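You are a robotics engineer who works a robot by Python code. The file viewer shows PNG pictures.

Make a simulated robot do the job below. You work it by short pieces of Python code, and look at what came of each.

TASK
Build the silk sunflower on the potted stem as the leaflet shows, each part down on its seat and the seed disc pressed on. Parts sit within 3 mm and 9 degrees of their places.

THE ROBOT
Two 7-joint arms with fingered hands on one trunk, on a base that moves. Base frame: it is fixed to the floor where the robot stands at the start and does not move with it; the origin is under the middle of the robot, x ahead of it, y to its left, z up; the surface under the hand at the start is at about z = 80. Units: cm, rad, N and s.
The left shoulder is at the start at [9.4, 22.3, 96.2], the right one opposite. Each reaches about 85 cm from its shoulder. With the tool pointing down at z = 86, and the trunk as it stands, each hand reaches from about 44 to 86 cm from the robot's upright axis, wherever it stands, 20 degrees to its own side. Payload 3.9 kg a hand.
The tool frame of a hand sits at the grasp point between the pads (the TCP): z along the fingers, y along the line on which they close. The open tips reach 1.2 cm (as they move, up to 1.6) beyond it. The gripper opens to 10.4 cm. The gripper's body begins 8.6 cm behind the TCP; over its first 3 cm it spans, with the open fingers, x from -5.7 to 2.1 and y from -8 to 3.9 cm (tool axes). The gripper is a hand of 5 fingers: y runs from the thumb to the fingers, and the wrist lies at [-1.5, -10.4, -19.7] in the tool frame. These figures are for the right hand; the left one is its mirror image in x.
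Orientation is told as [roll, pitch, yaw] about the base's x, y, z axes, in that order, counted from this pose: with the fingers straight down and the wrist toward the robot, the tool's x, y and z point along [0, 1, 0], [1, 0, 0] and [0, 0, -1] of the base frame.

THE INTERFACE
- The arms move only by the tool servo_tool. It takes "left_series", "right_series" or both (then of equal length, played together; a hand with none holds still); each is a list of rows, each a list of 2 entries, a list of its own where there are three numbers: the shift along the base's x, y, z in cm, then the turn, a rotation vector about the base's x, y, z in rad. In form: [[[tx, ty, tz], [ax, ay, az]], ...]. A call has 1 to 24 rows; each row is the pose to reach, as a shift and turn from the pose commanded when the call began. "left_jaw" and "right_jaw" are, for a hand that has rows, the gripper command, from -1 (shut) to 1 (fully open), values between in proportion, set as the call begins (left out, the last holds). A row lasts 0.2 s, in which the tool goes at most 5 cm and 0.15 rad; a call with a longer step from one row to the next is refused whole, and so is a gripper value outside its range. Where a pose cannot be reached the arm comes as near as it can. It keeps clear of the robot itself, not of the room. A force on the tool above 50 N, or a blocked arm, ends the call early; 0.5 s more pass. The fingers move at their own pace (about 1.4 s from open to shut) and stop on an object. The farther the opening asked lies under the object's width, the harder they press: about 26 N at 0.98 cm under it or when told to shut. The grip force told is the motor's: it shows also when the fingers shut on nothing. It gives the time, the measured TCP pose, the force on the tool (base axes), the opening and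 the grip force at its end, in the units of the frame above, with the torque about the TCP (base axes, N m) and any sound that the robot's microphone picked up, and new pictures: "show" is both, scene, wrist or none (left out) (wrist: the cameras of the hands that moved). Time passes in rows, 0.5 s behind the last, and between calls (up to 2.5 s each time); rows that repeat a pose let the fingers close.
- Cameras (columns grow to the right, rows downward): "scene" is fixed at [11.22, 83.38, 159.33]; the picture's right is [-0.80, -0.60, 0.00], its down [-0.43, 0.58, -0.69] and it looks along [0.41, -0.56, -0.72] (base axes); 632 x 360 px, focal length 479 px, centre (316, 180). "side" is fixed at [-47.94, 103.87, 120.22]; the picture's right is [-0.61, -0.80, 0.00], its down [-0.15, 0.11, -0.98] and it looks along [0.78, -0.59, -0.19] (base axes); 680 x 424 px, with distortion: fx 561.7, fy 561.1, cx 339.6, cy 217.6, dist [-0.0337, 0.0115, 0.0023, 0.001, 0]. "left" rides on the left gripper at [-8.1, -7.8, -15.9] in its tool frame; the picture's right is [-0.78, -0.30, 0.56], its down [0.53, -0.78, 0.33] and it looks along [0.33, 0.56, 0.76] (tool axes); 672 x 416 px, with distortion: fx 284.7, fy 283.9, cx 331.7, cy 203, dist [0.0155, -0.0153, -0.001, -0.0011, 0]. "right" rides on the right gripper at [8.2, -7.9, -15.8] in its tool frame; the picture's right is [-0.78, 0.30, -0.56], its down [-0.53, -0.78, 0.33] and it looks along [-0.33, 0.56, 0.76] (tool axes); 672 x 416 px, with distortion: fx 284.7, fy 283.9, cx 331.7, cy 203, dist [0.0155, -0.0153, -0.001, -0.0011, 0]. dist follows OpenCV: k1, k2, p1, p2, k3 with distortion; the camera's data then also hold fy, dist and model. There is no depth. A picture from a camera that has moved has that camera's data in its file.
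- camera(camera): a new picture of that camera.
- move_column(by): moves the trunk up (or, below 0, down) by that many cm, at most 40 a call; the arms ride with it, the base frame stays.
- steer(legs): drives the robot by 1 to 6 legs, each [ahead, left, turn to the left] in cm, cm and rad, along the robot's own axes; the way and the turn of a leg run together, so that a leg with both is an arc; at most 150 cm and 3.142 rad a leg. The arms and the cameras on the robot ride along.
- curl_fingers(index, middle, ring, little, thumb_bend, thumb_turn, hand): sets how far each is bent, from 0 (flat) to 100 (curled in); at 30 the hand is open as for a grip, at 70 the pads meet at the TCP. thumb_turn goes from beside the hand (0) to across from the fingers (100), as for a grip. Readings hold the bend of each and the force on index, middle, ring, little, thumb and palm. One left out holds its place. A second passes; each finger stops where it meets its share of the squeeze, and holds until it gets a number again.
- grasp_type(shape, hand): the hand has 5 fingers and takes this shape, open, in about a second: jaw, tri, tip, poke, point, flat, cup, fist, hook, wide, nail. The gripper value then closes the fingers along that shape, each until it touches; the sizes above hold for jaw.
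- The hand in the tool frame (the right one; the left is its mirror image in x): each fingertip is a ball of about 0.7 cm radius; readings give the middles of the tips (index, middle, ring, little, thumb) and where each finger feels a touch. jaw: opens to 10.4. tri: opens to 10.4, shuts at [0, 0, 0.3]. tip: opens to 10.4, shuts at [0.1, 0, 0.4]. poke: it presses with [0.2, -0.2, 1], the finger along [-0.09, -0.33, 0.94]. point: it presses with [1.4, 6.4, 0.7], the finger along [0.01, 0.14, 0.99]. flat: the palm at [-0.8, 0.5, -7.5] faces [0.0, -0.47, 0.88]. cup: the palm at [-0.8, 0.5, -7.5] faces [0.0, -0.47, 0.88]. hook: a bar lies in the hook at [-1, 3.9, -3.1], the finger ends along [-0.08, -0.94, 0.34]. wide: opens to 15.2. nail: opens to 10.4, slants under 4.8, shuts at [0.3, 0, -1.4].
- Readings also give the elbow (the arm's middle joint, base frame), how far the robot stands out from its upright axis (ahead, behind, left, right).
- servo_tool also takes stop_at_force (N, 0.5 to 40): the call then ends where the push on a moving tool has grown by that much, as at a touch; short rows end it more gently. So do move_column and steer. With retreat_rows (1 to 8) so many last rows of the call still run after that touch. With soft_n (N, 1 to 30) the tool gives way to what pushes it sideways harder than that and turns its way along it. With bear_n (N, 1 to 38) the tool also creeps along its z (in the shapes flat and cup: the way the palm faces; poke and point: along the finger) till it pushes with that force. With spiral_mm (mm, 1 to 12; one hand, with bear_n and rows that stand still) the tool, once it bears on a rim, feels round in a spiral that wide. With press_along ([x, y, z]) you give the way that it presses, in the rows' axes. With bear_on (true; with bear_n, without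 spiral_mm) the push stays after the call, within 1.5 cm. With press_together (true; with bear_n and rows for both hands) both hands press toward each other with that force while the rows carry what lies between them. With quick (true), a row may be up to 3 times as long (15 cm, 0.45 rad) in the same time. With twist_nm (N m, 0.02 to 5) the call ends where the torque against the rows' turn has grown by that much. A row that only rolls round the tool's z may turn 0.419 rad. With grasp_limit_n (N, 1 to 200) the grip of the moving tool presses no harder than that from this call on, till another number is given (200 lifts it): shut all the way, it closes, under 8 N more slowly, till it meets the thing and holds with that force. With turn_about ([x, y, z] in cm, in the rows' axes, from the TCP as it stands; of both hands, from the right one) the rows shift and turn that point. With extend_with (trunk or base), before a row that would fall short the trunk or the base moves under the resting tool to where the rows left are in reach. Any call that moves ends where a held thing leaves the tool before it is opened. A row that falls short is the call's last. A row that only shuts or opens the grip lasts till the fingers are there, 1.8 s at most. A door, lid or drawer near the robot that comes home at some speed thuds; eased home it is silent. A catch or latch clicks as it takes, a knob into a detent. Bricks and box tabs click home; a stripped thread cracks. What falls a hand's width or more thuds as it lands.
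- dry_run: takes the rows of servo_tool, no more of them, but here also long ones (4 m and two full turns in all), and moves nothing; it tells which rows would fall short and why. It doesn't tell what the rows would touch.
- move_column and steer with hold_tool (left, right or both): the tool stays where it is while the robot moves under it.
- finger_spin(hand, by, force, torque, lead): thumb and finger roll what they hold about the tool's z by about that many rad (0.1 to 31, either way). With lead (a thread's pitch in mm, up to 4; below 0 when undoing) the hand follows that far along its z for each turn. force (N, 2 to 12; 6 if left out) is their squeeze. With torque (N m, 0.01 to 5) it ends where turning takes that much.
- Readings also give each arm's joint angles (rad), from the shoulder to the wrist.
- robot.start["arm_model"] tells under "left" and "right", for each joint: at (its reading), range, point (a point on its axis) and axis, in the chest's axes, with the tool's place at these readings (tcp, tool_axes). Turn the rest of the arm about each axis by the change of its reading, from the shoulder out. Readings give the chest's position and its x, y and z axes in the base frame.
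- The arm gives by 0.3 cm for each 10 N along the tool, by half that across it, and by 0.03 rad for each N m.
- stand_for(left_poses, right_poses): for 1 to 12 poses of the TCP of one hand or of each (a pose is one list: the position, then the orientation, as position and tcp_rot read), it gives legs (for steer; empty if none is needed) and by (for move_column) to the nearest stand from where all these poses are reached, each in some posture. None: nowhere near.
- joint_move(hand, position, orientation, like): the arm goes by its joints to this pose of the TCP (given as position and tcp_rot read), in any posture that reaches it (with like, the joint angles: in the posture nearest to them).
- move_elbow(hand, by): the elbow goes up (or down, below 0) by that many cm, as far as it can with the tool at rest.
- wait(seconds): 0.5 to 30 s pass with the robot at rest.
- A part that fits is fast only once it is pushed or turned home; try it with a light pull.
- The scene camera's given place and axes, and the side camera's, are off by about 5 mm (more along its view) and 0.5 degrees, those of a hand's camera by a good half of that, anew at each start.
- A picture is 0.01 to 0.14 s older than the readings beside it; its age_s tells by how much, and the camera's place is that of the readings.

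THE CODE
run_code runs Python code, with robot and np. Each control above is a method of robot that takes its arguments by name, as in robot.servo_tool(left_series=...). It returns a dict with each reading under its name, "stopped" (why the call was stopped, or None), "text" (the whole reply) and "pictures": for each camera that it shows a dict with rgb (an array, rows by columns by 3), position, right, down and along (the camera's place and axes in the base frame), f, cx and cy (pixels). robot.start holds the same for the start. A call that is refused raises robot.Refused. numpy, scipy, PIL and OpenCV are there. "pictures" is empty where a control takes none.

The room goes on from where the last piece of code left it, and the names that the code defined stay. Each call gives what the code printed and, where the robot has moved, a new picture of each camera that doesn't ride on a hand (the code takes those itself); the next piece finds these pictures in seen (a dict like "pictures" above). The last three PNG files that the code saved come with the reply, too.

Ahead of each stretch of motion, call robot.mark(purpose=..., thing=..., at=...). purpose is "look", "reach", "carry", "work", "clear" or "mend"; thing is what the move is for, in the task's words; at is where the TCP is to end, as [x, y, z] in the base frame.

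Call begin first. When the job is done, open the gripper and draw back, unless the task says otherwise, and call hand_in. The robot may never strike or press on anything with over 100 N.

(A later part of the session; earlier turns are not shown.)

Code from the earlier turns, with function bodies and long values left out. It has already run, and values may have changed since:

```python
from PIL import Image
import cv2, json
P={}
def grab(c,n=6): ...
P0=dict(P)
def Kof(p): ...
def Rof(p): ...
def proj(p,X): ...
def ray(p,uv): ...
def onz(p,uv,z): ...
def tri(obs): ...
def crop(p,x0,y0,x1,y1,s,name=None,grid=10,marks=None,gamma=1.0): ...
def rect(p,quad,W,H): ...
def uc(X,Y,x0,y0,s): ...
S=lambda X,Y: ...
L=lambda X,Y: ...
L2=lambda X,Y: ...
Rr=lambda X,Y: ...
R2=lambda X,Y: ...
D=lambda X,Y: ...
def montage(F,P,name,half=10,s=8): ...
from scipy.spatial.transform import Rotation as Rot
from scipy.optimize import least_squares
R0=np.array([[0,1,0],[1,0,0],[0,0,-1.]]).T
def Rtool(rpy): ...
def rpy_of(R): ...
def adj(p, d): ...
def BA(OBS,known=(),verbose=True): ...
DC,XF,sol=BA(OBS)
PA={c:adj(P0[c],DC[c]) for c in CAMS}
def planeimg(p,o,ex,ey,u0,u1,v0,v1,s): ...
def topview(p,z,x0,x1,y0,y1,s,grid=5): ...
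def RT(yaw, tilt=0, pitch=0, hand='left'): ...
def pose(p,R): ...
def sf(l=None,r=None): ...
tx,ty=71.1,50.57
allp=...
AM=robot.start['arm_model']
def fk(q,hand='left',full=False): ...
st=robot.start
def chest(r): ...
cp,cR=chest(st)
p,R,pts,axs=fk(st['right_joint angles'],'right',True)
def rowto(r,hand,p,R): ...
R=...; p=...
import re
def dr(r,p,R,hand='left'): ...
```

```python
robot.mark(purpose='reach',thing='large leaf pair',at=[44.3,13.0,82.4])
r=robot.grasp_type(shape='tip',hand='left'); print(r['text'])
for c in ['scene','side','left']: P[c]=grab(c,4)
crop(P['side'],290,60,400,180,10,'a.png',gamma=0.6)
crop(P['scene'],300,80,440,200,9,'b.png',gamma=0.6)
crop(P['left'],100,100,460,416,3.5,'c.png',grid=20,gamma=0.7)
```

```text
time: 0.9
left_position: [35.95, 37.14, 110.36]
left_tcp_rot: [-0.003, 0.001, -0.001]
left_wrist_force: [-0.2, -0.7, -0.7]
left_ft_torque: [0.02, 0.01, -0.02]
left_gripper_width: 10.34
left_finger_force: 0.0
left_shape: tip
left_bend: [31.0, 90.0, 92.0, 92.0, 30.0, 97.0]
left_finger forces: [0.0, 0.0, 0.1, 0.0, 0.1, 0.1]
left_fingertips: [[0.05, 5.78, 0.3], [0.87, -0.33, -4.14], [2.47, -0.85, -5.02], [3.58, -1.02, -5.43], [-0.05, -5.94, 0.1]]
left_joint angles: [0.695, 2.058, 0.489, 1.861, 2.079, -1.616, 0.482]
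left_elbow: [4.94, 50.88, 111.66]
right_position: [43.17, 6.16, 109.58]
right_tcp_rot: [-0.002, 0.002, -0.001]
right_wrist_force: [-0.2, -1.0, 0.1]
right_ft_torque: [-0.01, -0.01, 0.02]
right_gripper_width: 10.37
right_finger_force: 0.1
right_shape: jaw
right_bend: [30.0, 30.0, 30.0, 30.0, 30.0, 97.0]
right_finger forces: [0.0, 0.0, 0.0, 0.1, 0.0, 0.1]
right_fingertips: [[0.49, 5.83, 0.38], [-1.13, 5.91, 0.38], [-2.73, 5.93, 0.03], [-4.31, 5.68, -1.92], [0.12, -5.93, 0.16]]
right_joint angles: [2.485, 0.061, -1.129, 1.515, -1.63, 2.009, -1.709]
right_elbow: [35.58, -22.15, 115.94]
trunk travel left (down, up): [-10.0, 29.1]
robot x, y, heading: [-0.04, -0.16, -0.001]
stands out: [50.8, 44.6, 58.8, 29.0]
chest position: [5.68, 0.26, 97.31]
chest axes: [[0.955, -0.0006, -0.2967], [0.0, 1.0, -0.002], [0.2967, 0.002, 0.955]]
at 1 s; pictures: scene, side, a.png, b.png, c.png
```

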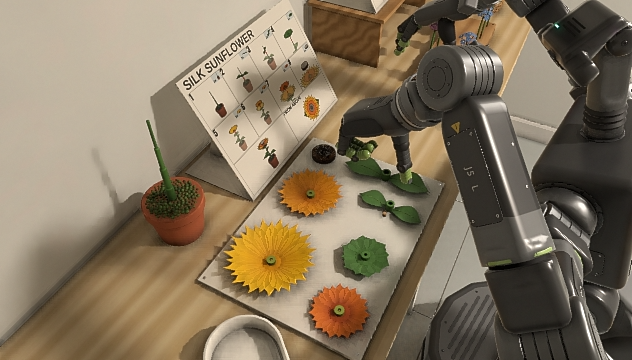

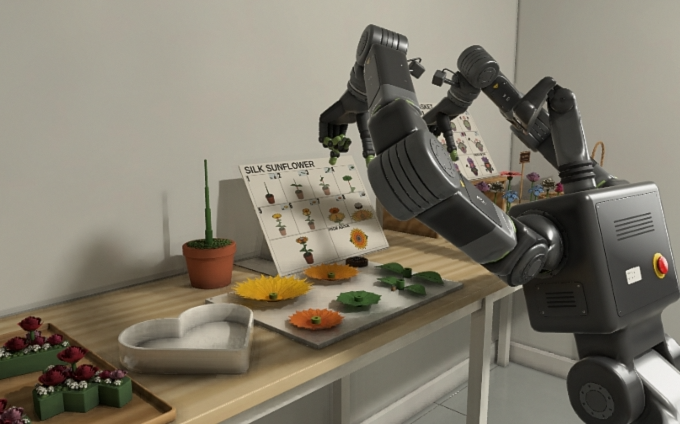

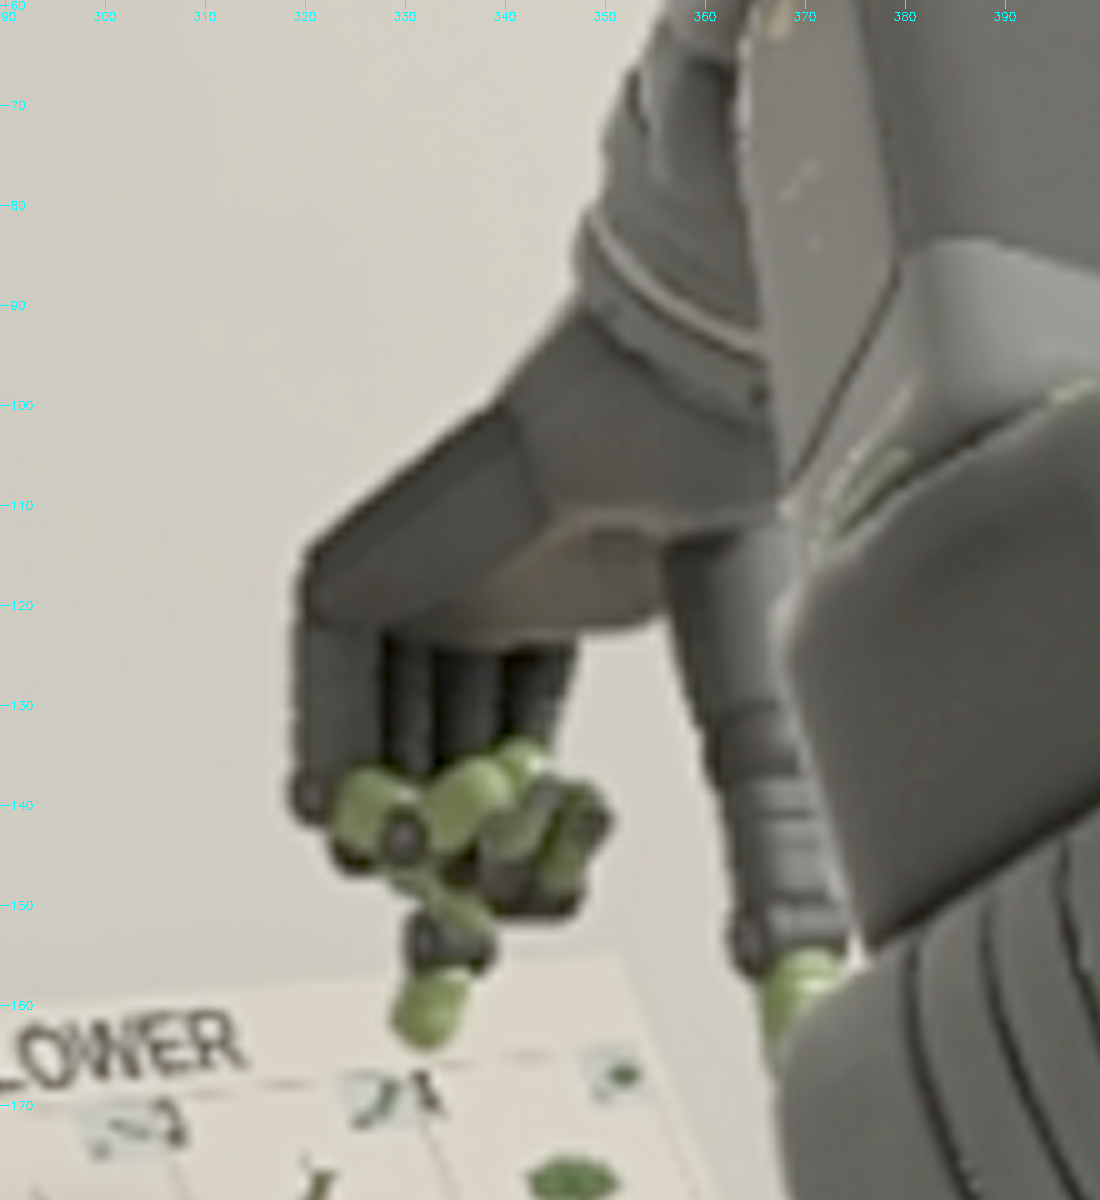

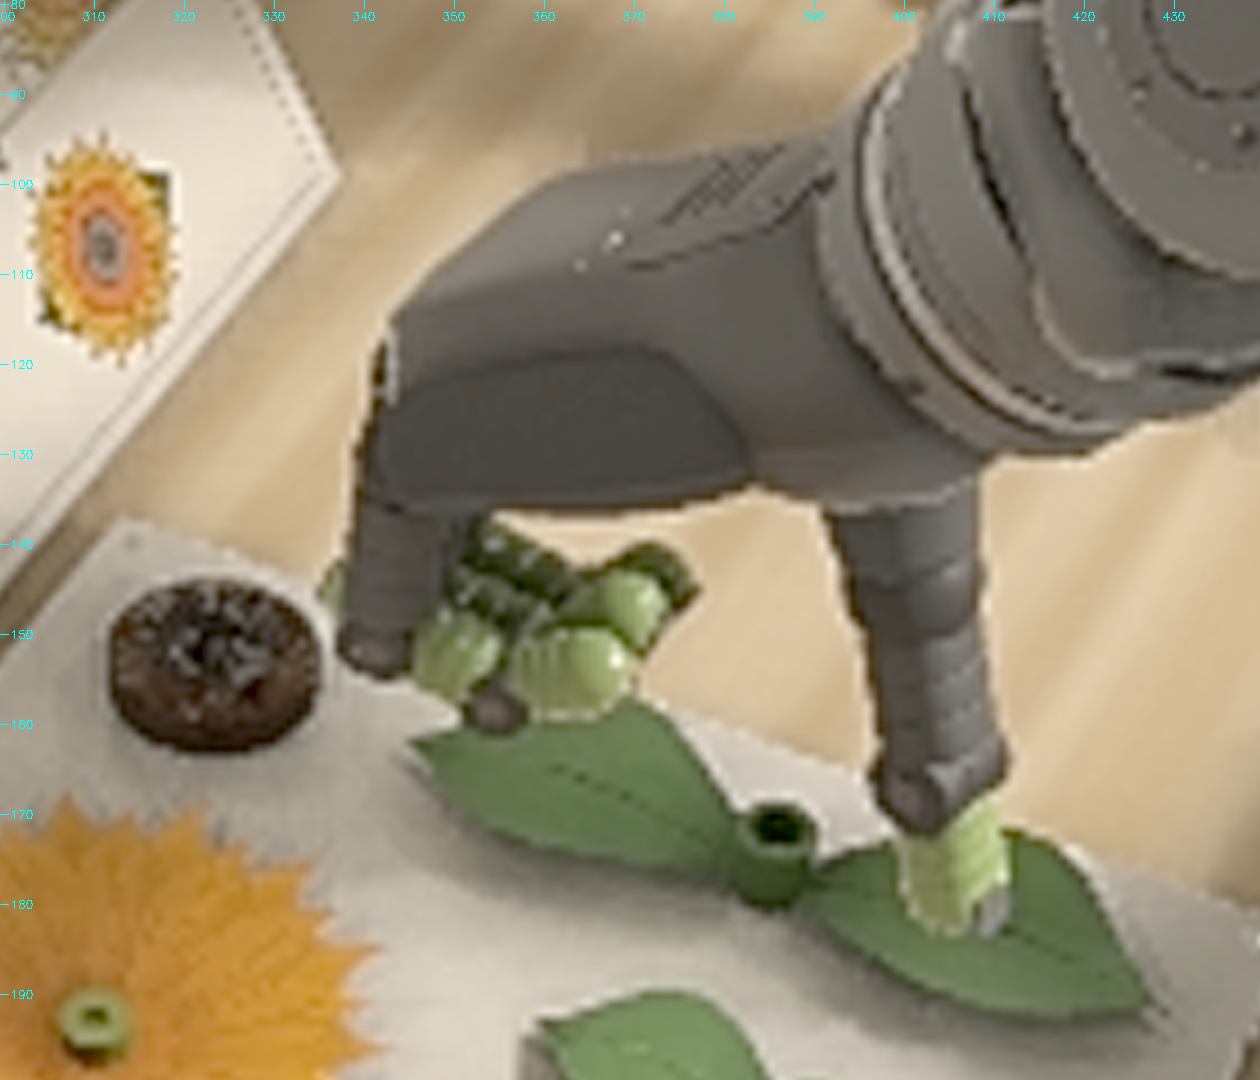

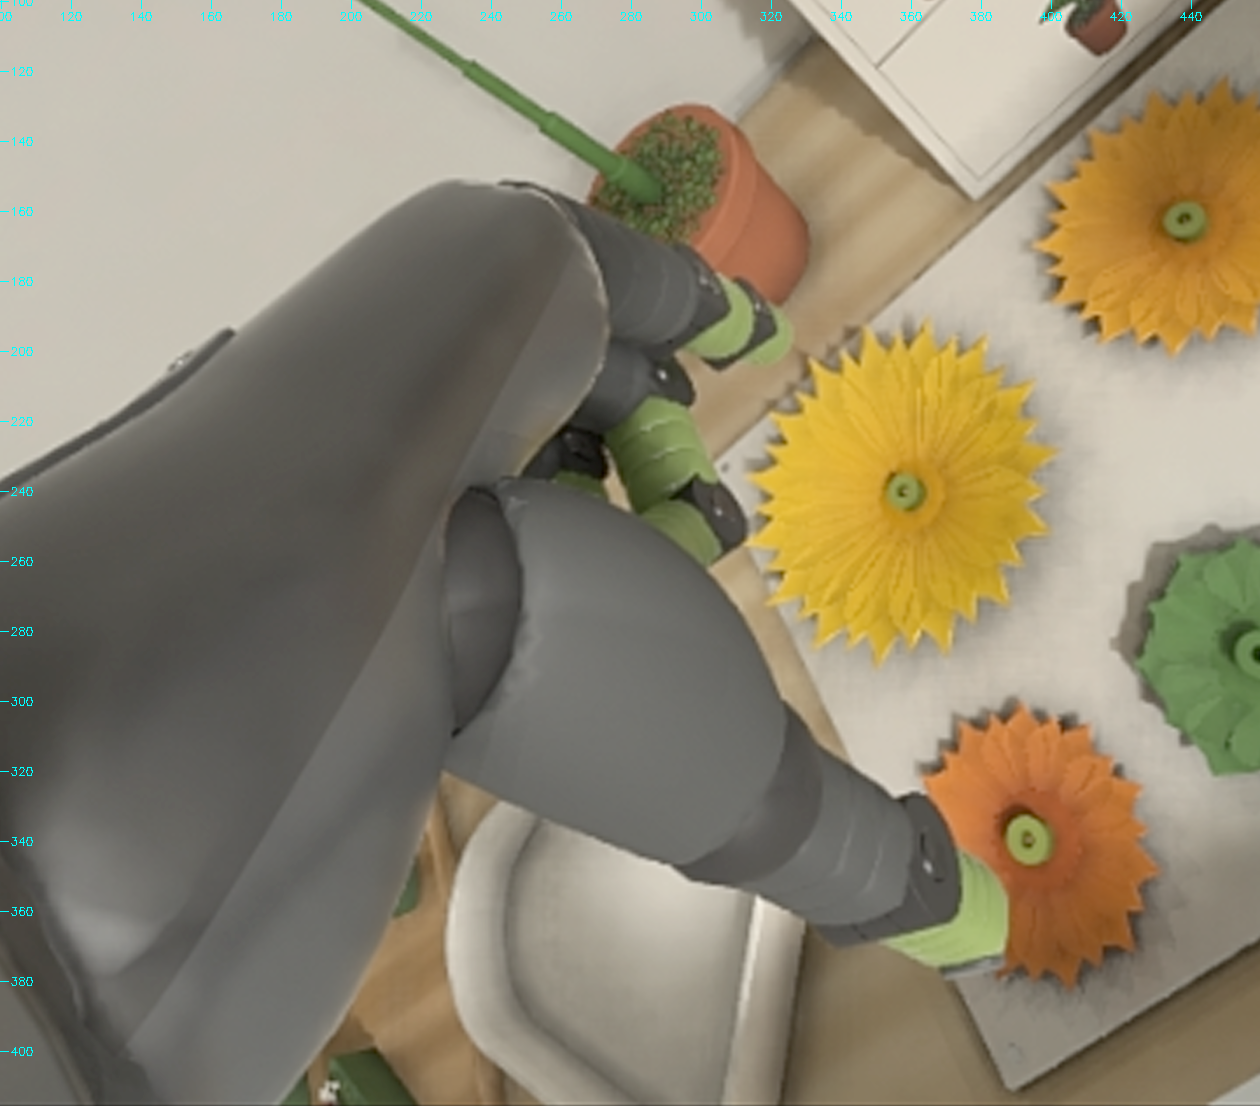

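```python
r0=r
u=np.array([0.9,0.43,0])
for d in [-3,-2,-1,0,1,2,3]:
    print(d,dr(r,np.array([tx,ty,111.5])+d*u,RT(55,20)))
for nm,p,R in [('sl-107',[38.8,20.6,82.7],RT(-107,25)),('sl-87',[38.8,20.6,82.7],RT(-87,25)),('sl63',[38.8,20.6,82.7],RT(63,25)),('sl93',[38.8,20.6,82.7],RT(93,25)),('bl-63',[44.3,13,82.7],RT(-63,30)),
   ('blend27',[tx,ty,94.5],RT(27,30)),('blend20',[tx,ty,94.5],RT(20,30)),('slend79',[tx,ty,99.5],RT(79,25)),('slend99',[tx,ty,99.5],RT(99,25))]:
    print(nm,dr(r,p,R))
ims=[]
for k in ['yellow','amber','red','calyx','sleaf','bleaf','disc']:
    X=XF[k]; p=PA['side']; v=X-p['position']; v[2]=0; v/=np.linalg.norm(v); e=np.array([v[1],-v[0],0])
    im=planeimg(p,np.array([X[0],X[1],86]),e,np.array([0,0,-1.]),-9.5,9.5,0,7,38).copy()
    for z in range(79,86):
        Y=int((86-z)*38); im[Y,::6]=(0,0,255); cv2.putText(im,str(z),(2,Y+4),cv2.FONT_HERSHEY_SIMPLEX,0.4,(0,0,255),1)
    for x in range(-9,10): im[:8,int((x+9.5)*38)]=(0,0,255)
    ims.append(im)
ims.append(np.zeros_like(ims[0]))
Image.fromarray(np.hstack([np.vstack(ims[:4]),np.vstack(ims[4:])])).save('a.png')
ims=[]
for c in ['left','scene','right']:
    row=[]
    for k in ['yellow','amber','red','calyx','sleaf','bleaf','disc']:
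        X=XF[k]; im=planeimg(PA[c],X,np.array([0,-1.,0]),np.array([-1.,0,0]),-2.7,2.7,-2.7,2.7,40).copy()
        for t in (-2,-1,0,1,2):
            for s_ in (-2,-1,0,1,2): cv2.circle(im,(int((t+2.7)*40),int((s_+2.7)*40)),1,(255,0,255),-1)
        row.append((255*(im/255.)**0.7).astype(np.uint8))
    ims.append(np.hstack(row))
Image.fromarray(np.vstack(ims)).save('b.png')
```

```text
-3 OK
-2 OK
-1 short 1.0/0.035 -> with the trunk moved by 5.0 cm [joint 2 at its end ]
0 short 2.0/0.052 -> with the trunk moved by 5.0 cm [joint 2 at its end ]
1 short 3.0/0.087 [joint 2 at its end ]
2 short 4.2/0.105 [joint 2 at its end ]
3 short 5.2/0.122 [joint 2 at its end ]
sl-107 OK
sl-87 OK
sl63 short 14.8/0.524 -> with the trunk moved by 15.0 cm [joint 4 at its end ]
sl93 short 15.1/0.785 [joint 4 at its end ]
bl-63 OK
blend27 OK
blend20 OK
slend79 OK
slend99 OK
Traceback (most recent call last):
  File "code11", line 14, in <module>
    Y=int((86-z)*38); im[Y,::6]=(0,0,255); cv2.putText(im,str(z),(2,Y+4),cv2.FONT_HERSHEY_SIMPLEX,0.4,(0,0,255),1)
                      ~~^^^^^^^
IndexError: index 266 is out of bounds for axis 0 with size 266
at 1 s; pictures: scene, side
```

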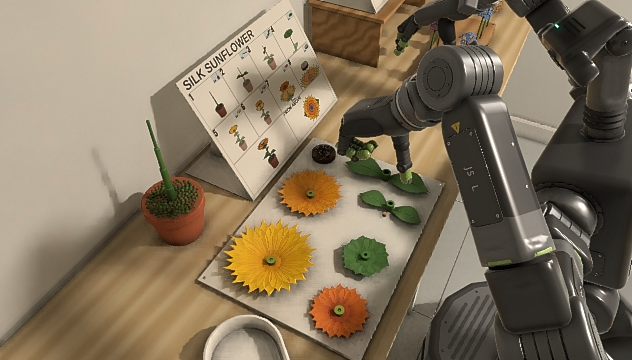

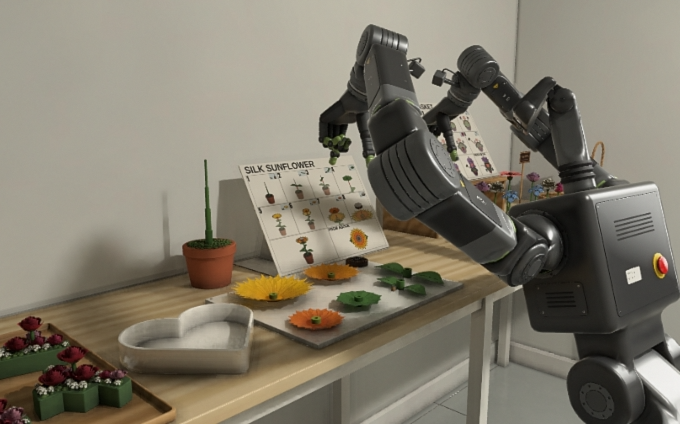

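```python
ims=[]
for k in ['yellow','amber','red','calyx','sleaf','bleaf','disc']:
    X=XF[k]; p=PA['side']; v=X-p['position']; v[2]=0; v/=np.linalg.norm(v); e=np.array([v[1],-v[0],0])
    im=planeimg(p,np.array([X[0],X[1],86]),e,np.array([0,0,-1.]),-9.5,9.5,0,7,38).copy()
    for z in range(80,86):
        Y=int((86-z)*38); im[Y,::6]=(0,0,255); cv2.putText(im,str(z),(2,Y+4),cv2.FONT_HERSHEY_SIMPLEX,0.4,(0,0,255),1)
    for x in range(-9,10): im[:8,int((x+9.5)*38)]=(0,0,255)
    ims.append(im)
ims.append(np.zeros_like(ims[0]))
Image.fromarray(np.hstack([np.vstack(ims[:4]),np.vstack(ims[4:])])).save('a.png')
ims=[]
for c in ['left','scene','right']:
    row=[]
    for k in ['yellow','amber','red','calyx','sleaf','bleaf','disc']:
        X=XF[k]; im=planeimg(PA[c],X,np.array([0,-1.,0]),np.array([-1.,0,0]),-2.7,2.7,-2.7,2.7,40).copy()
        for t in (-2,-1,0,1,2):
            for s_ in (-2,-1,0,1,2): cv2.circle(im,(int((t+2.7)*40),int((s_+2.7)*40)),1,(255,0,255),-1)
        row.append((255*(im/255.)**0.7).astype(np.uint8))
    ims.append(np.hstack(row))
Image.fromarray(np.vstack(ims)).save('b.png')
```

```text
at 1 s; pictures: a.png, b.png
```

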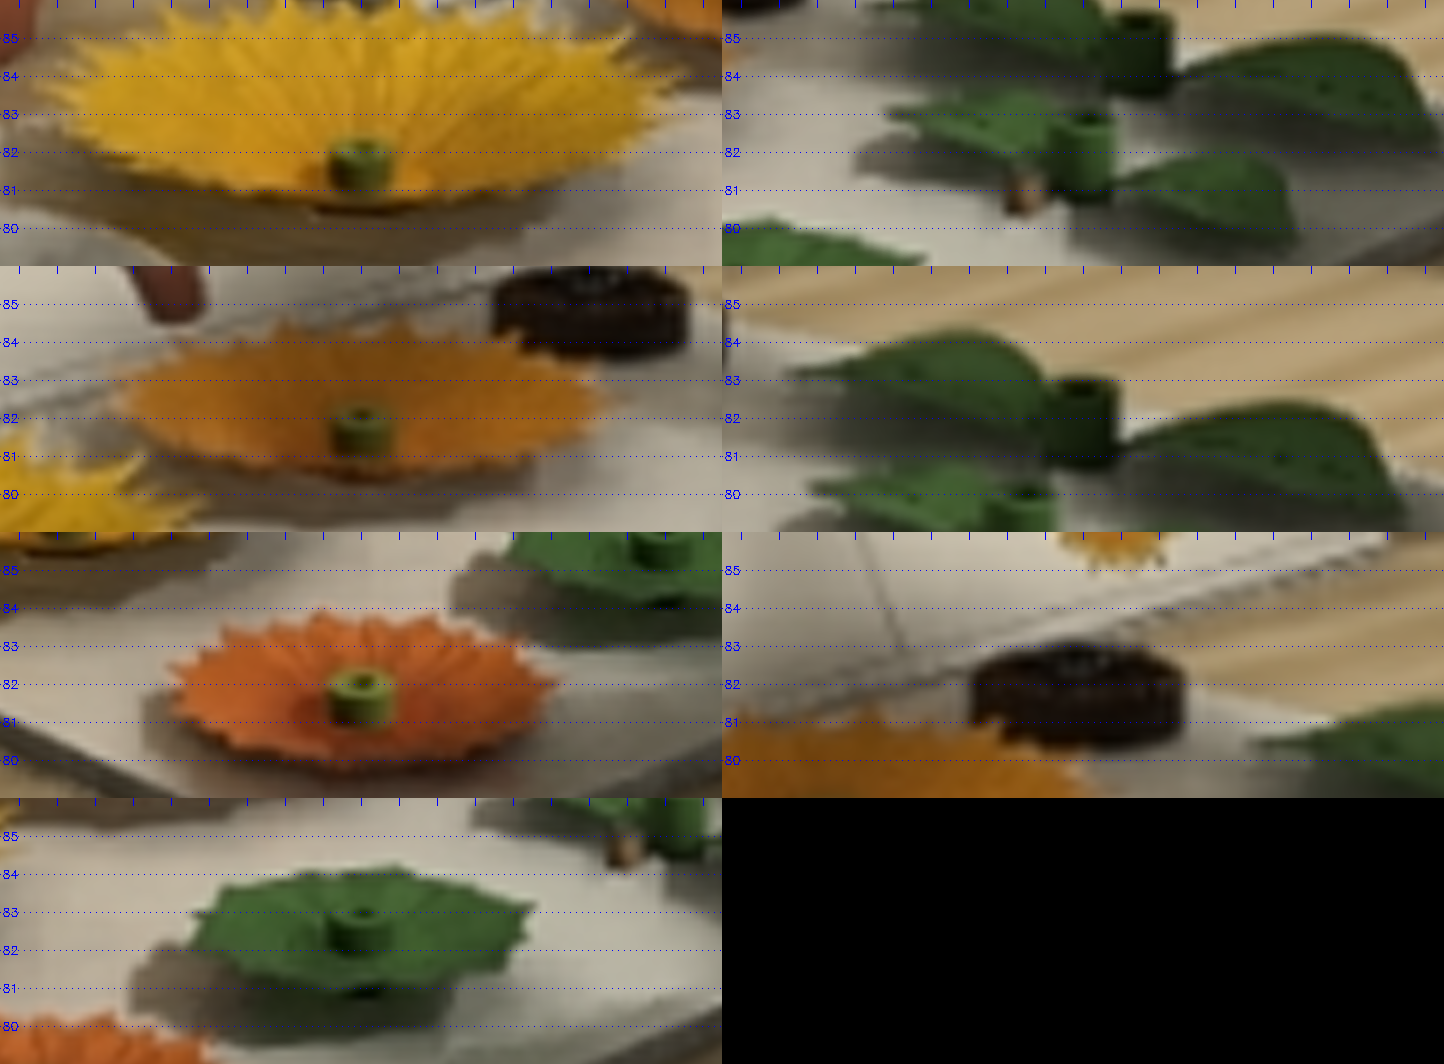

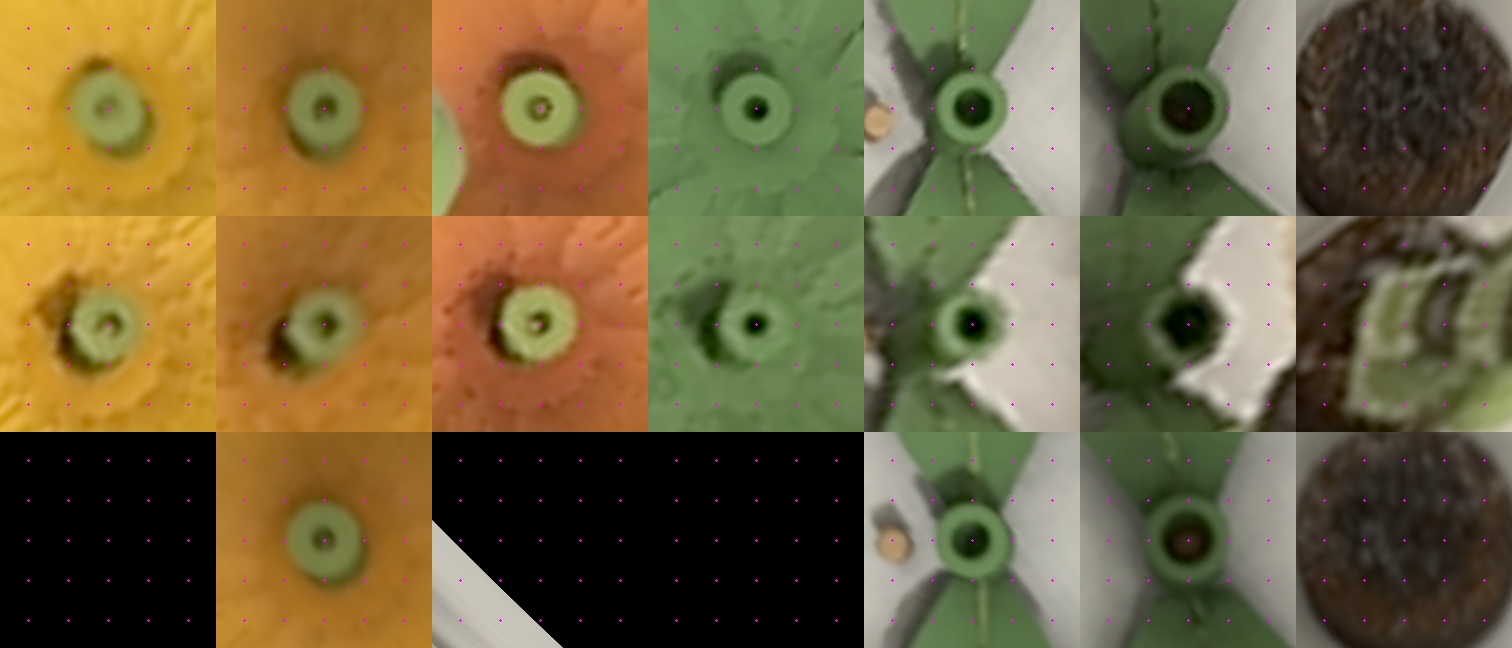

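```python
def TP(r,hand='left'): return np.array(r[hand+'_position']),Rtool(r[hand+'_tcp_rot'])
p0,Rc=TP(r0)
Sd=lambda X,Y:uc(X,Y,290,60,10); Sc=lambda X,Y:uc(X,Y,300,80,9); Lf=lambda X,Y:uc(X,Y,100,100,3.5)
Q={c:adj(P[c],DC[c]) for c in ['scene','side','left']}
for nm,o in {'littlePIP':{'side':Sd(318,798),'scene':Sc(372,648)},'littleDIP':{'side':Sd(400,835),'scene':Sc(497,712)},'littletip':{'side':Sd(480,790),'scene':Sc(588,668)},
  'ringtip':{'side':Sd(517,768),'scene':Sc(632,602)},'midDIP':{'side':Sd(550,885),'left':Lf(710,515)},'indextip':{'side':Sd(425,1018),'left':Lf(767,338)},'thumbtip':{'scene':Sc(947,895),'left':Lf(968,935)}}.items():
    X,res=tri([(Q[c],o[c]) for c in o]); print(nm,(Rc.T@(X-p0)).round(2),res)
print('leg foot',onz(PA['scene'],(412,311),0))
lo=np.array(AM['left']['range'])[:,0]; hi=np.array(AM['left']['range'])[:,1]
def ik(p,R,q0,ch,hand='left',w=0.02):
    cp,cR=ch; pl=cR.T@(np.array(p)-cp); Rl=cR.T@R; q0=np.clip(np.array(q0,float),lo+1e-3,hi-1e-3)
    def f(q):
        pp,RR=fk(q,hand); 
        return np.concatenate([pp-pl,20*Rot.from_matrix(RR@Rl.T).as_rotvec(),w*(q-q0),0.3*np.maximum(0,0.25-np.minimum(q-lo,hi-q))])
    s=least_squares(f,q0,bounds=(lo,hi)); return s.x,np.linalg.norm(s.fun[:6])
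ch=chest(r0)
for dz in (0,8):
  ch2=(ch[0]+[-0.3*dz,0,dz],ch[1])
  for nm,p,R in [('bl-65',[44.3,13,82.7],RT(-65,30)),('top55',[tx,ty,112],RT(55,30)),('end25',[tx,ty,94.5],RT(25,30)),('sl',[38.8,20.6,82.7],RT(-107,27)),('top65',[tx,ty,112],RT(65,27)),('end79',[tx,ty,99.5],RT(79,27)),('top60',[tx,ty,111.5],RT(60,25))]:
    q,e=ik(p,R,r0['left_joint angles'],ch2); pts=fk(q,'left',True)[2]@ch2[1].T+ch2[0]
    print(dz,nm,q.round(2),round(e,2),'elbow',pts[3].round(0),'wrist',pts[5].round(0),round(np.linalg.norm(pts[5]-pts[1]),1))
```

```text
littlePIP [ 5.14  1.8  -4.07] [array([-0.4,  0.2]), array([ 0.5, -0.3])]
littleDIP [ 4.68 -0.21 -3.47] [array([-0.2,  0.1]), array([ 0.2, -0.1])]
littletip [ 3.67 -1.22 -4.26] [array([-0.5,  0.2]), array([ 0.7, -0.4])]
ringtip [ 2.58 -1.13 -4.68] [array([ 0.2, -0.1]), array([-0.3,  0.2])]
midDIP [ 0.7   0.4  -2.35] [array([-0., -0.]), array([0.2, 0.1])]
indextip [0.02 5.26 0.57] [array([0.2, 0.1]), array([-0.5, -0.2])]
thumbtip [ 0.26 -6.41  0.58] [array([1.4, 0.6]), array([-2.5, -3.9])]
leg foot [ 3.51469222e+01 -6.84098321e+00  2.84217094e-14]
0 bl-65 [-0.75  2.23  0.98  1.86  2.61 -0.93 -0.5 ] 0.0 elbow [ 28.  47. 106.] wrist [50. 27. 99.] 41.0
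0 top55 [-0.62  2.5   1.37  0.45  1.51 -1.32  0.88] 0.0 elbow [ 31.  40. 112.] wrist [ 56.  48. 128.] 62.3
0 end25 [-0.65  2.28  0.73  0.74  2.47 -0.91  0.22] 0.0 elbow [ 28.  46. 108.] wrist [ 57.  56. 111.] 60.2
0 sl [-0.78  2.25  1.01  1.78  2.62 -1.47 -1.07] 0.0 elbow [ 29.  47. 106.] wrist [ 52.  28. 100.] 42.8
0 top65 [-0.66  2.57  1.51  0.41  1.24 -1.41  1.04] 0.01 elbow [ 33.  39. 112.] wrist [ 57.  45. 129.] 62.5
0 end79 [-0.64  2.35  1.06  1.    1.31 -1.32  1.69] 0.0 elbow [ 30.  44. 110.] wrist [ 59.  42. 116.] 57.2
0 top60 [-0.68  2.57  1.56  0.38  1.24 -1.41  0.92] 0.17 elbow [ 33.  39. 112.] wrist [ 57.  46. 129.] 62.6
8 bl-65 [-0.93  2.3   0.93  1.75  2.63 -0.83 -0.68] 0.0 elbow [ 29.  46. 111.] wrist [50. 27. 99.] 43.6
8 top55 [-0.68  2.38  1.19  0.7   1.59 -1.14  1.05] 0.0 elbow [ 28.  44. 118.] wrist [ 56.  48. 128.] 60.5
8 end25 [ 1.65  0.77 -0.45  0.68  1.05 -1.26  0.25] 0.0 elbow [ 31.  45. 101.] wrist [ 57.  56. 111.] 60.7
8 sl [ 1.41  0.85 -1.07  1.67  2.08 -1.78 -0.83] 0.0 elbow [28. 46. 95.] wrist [ 52.  28. 100.] 45.3
8 top65 [-0.73  2.43  1.32  0.68  1.35 -1.28  1.23] 0.0 elbow [ 30.  42. 117.] wrist [ 57.  45. 129.] 60.7
8 end79 [-0.79  2.35  1.04  1.01  1.27 -1.19  1.8 ] 0.0 elbow [ 29.  45. 115.] wrist [ 59.  42. 116.] 57.0
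8 top60 [-0.74  2.44  1.33  0.64  1.4  -1.26  1.1 ] 0.0 elbow [ 30.  42. 117.] wrist [ 57.  46. 129.] 61.1
at 1 s; pictures: none, as the robot has not moved
```

```python
robot.mark(purpose='reach',thing='large leaf pair',at=[44.3,13.0,82.6])
r=robot.steer(legs=[[3.5,16,0]],hold_tool='right'); print(r['stopped']); print(r['robot x, y, heading'],r['right_position'],r['left_position'])
if r['stopped'] is None:
    r=robot.move_column(by=10); print(r['text'])
```

```text
None
[3.53, 15.8, -0.002] [43.27, 6.1, 109.5] [39.69, 53.01, 110.21]
time: 6.5
left_position: [39.71, 53.12, 120.21]
left_tcp_rot: [-0.001, 0.002, -0.003]
left_wrist_force: [0.1, 0.5, 0.0]
left_ft_torque: [0.05, 0.03, 0.0]
left_gripper_width: 10.39
left_finger_force: 0.0
left_shape: tip
left_bend: [30.0, 93.0, 95.0, 96.0, 30.0, 97.0]
left_finger forces: [0.1, 0.0, 0.1, 0.0, 0.1, 0.0]
left_fingertips: [[0.02, 5.75, 0.21], [1.0, -0.45, -4.67], [2.55, -0.69, -5.55], [3.54, -0.77, -6.28], [0.04, -5.97, 0.21]]
left_joint angles: [0.405, 2.105, 0.436, 1.834, 2.054, -1.457, 0.45]
left_elbow: [5.28, 66.14, 125.38]
right_position: [43.28, 5.97, 119.49]
right_tcp_rot: [0.001, -0.002, -0.002]
right_wrist_force: [0.7, -0.2, -0.3]
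right_ft_torque: [0.0, -0.01, -0.02]
right_gripper_width: 10.37
right_finger_force: 0.0
right_shape: jaw
right_bend: [30.0, 30.0, 30.0, 30.0, 30.0, 97.0]
right_finger forces: [0.0, 0.0, 0.0, 0.0, 0.0, 0.0]
right_fingertips: [[0.49, 5.83, 0.38], [-1.13, 5.91, 0.38], [-2.73, 5.93, 0.03], [-4.31, 5.68, -1.92], [0.12, -5.93, 0.16]]
right_joint angles: [2.224, 0.531, -1.082, 1.85, -1.559, 2.007, -1.845]
right_elbow: [32.85, -21.45, 123.35]
trunk travel left (down, up): [-20.0, 19.1]
robot x, y, heading: [3.53, 15.78, -0.002]
stands out: [47.4, 41.5, 58.0, 44.6]
chest position: [4.41, 16.08, 108.44]
chest axes: [[0.9914, -0.0026, -0.1307], [0.0025, 1.0, -0.0011], [0.1307, 0.0008, 0.9914]]
at 6 s; pictures: scene, side
```

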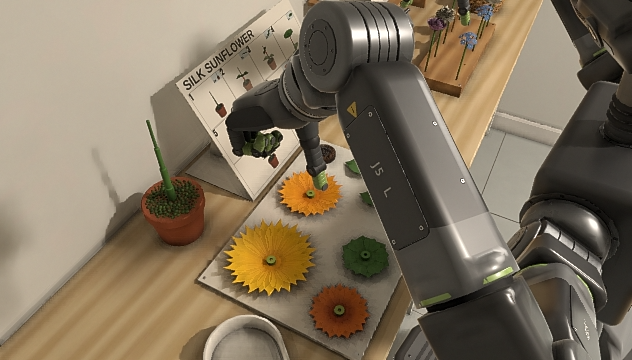

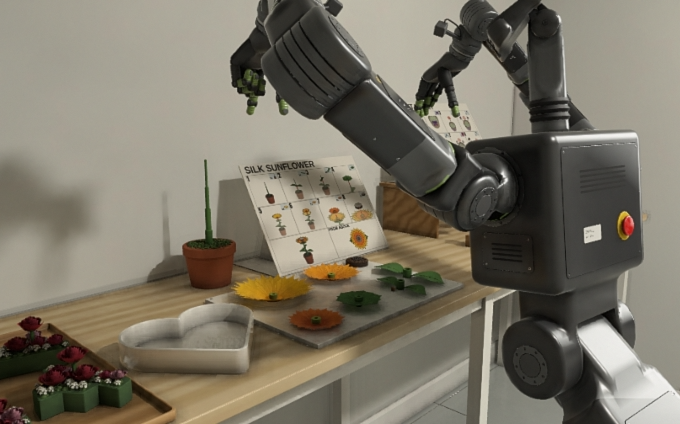

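```python
r1=r
P1={c:grab(c,6) for c in ['left','right']}
for nm,p,R in [('bl',[44.3,13,82.7],RT(-81,28)),('top20',[tx,ty,112],RT(20,28)),('top45',[tx,ty,112],RT(45,28)),('blend9',[tx,ty,94.5],RT(9,28)),('blend20',[tx,ty,94.5],RT(20,28)),('sl-107',[38.8,20.6,82.7],RT(-107,25)),('top79',[tx,ty,112],RT(79,25)),('end79',[tx,ty,99.5],RT(79,25)),('top45/15',[tx,ty,111.5],RT(45,15)),
  ('cal-60',[35.8,34.9,83],RT(-60,15)),('red-30',[33.4,47.1,82],RT(-30,15)),('yel0',[50.2,46.3,82],RT(0,15)),('amb0',[54.7,27.8,82],RT(0,15)),('disc0',[59.9,15.6,82],RT(0,15))]:
    q,e=ik(p,R,r['left_joint angles'],chest(r)); pts=fk(q,'left',True)[2]@chest(r)[1].T+chest(r)[0]
    print(nm,dr(r,p,R),q.round(2),round(e,2),'elbow',pts[3].round(0),'wrist',pts[5].round(0),round(np.linalg.norm(pts[5]-pts[1]),1))
for c in ['left','right']:
    pa=adj(P1[c],DC[c])
    crop(pa,0,0,672,416,2.2,c+'.png',grid=40,marks=proj(pa,np.array(list(XF.values()))))
```

```text
bl short 6.2/0.157 [joint 1, 2 at its end ] [-1.15  2.57  0.97  1.85  2.61 -0.53 -0.69] 5.6 elbow [ 36.  55. 115.] wrist [ 48.  31. 101.] 41.1
top20 OK [-0.81  2.35  1.1   1.03  1.97 -1.    0.69] 0.0 elbow [ 28.  60. 122.] wrist [ 58.  57. 129.] 56.8
top45 OK [-0.79  2.35  1.14  1.23  1.5  -1.12  1.4 ] 0.0 elbow [ 28.  60. 122.] wrist [ 56.  51. 129.] 53.7
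blend9 OK [-0.93  2.34  0.68  1.14  2.51 -0.57  0.18] 0.0 elbow [ 30.  61. 118.] wrist [ 59.  59. 111.] 55.2
blend20 OK [-0.87  2.32  0.67  1.28  2.09 -0.48  0.72] 0.0 elbow [ 29.  61. 119.] wrist [ 58.  57. 111.] 52.9
sl-107 short 2.9/0.105 [joint 1, 2 at its end ] [-1.15  2.57  0.97  1.83  2.6  -0.9  -1.05] 2.83 elbow [ 36.  55. 115.] wrist [ 49.  31. 101.] 41.6
top79 OK [-0.93  2.55  1.34  1.11  1.18 -1.61  1.93] 0.0 elbow [ 33.  55. 121.] wrist [ 60.  42. 129.] 55.7
end79 OK [-0.97  2.49  1.05  1.32  1.22 -1.39  2.2 ] 0.0 elbow [ 33.  56. 119.] wrist [ 60.  42. 117.] 52.2
top45/15 OK [-0.91  2.47  1.33  1.07  1.38 -1.38  1.24] 0.0 elbow [ 32.  57. 121.] wrist [ 59.  48. 130.] 56.3
cal-60 OK [ 0.43  1.1  -0.33  2.28  1.59 -1.27 -0.15] 0.0 elbow [15. 67. 94.] wrist [ 36.  47. 102.] 30.1
red-30 OK [-0.46  0.95  0.65  2.33  1.51 -1.29 -0.11] 0.0 elbow [-0. 65. 92.] wrist [ 28.  58. 101.] 28.7
yel0 OK [-0.73  1.88  0.48  2.08  1.07 -0.52  1.15] 0.0 elbow [ 18.  69. 114.] wrist [ 40.  53. 101.] 35.5
amb0 OK [-1.03  2.48  0.8   2.02  0.8  -0.69  1.9 ] 0.0 elbow [ 33.  57. 117.] wrist [ 44.  34. 101.] 36.9
disc0 short 9.1/0.035 [joint 1, 2 at its end ] [-1.15  2.57  0.99  1.88  0.86 -0.63  1.84] 6.42 elbow [ 36.  55. 115.] wrist [ 47.  30. 102.] 40.4
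at 6 s; pictures: scene, side, left.png, right.png
```

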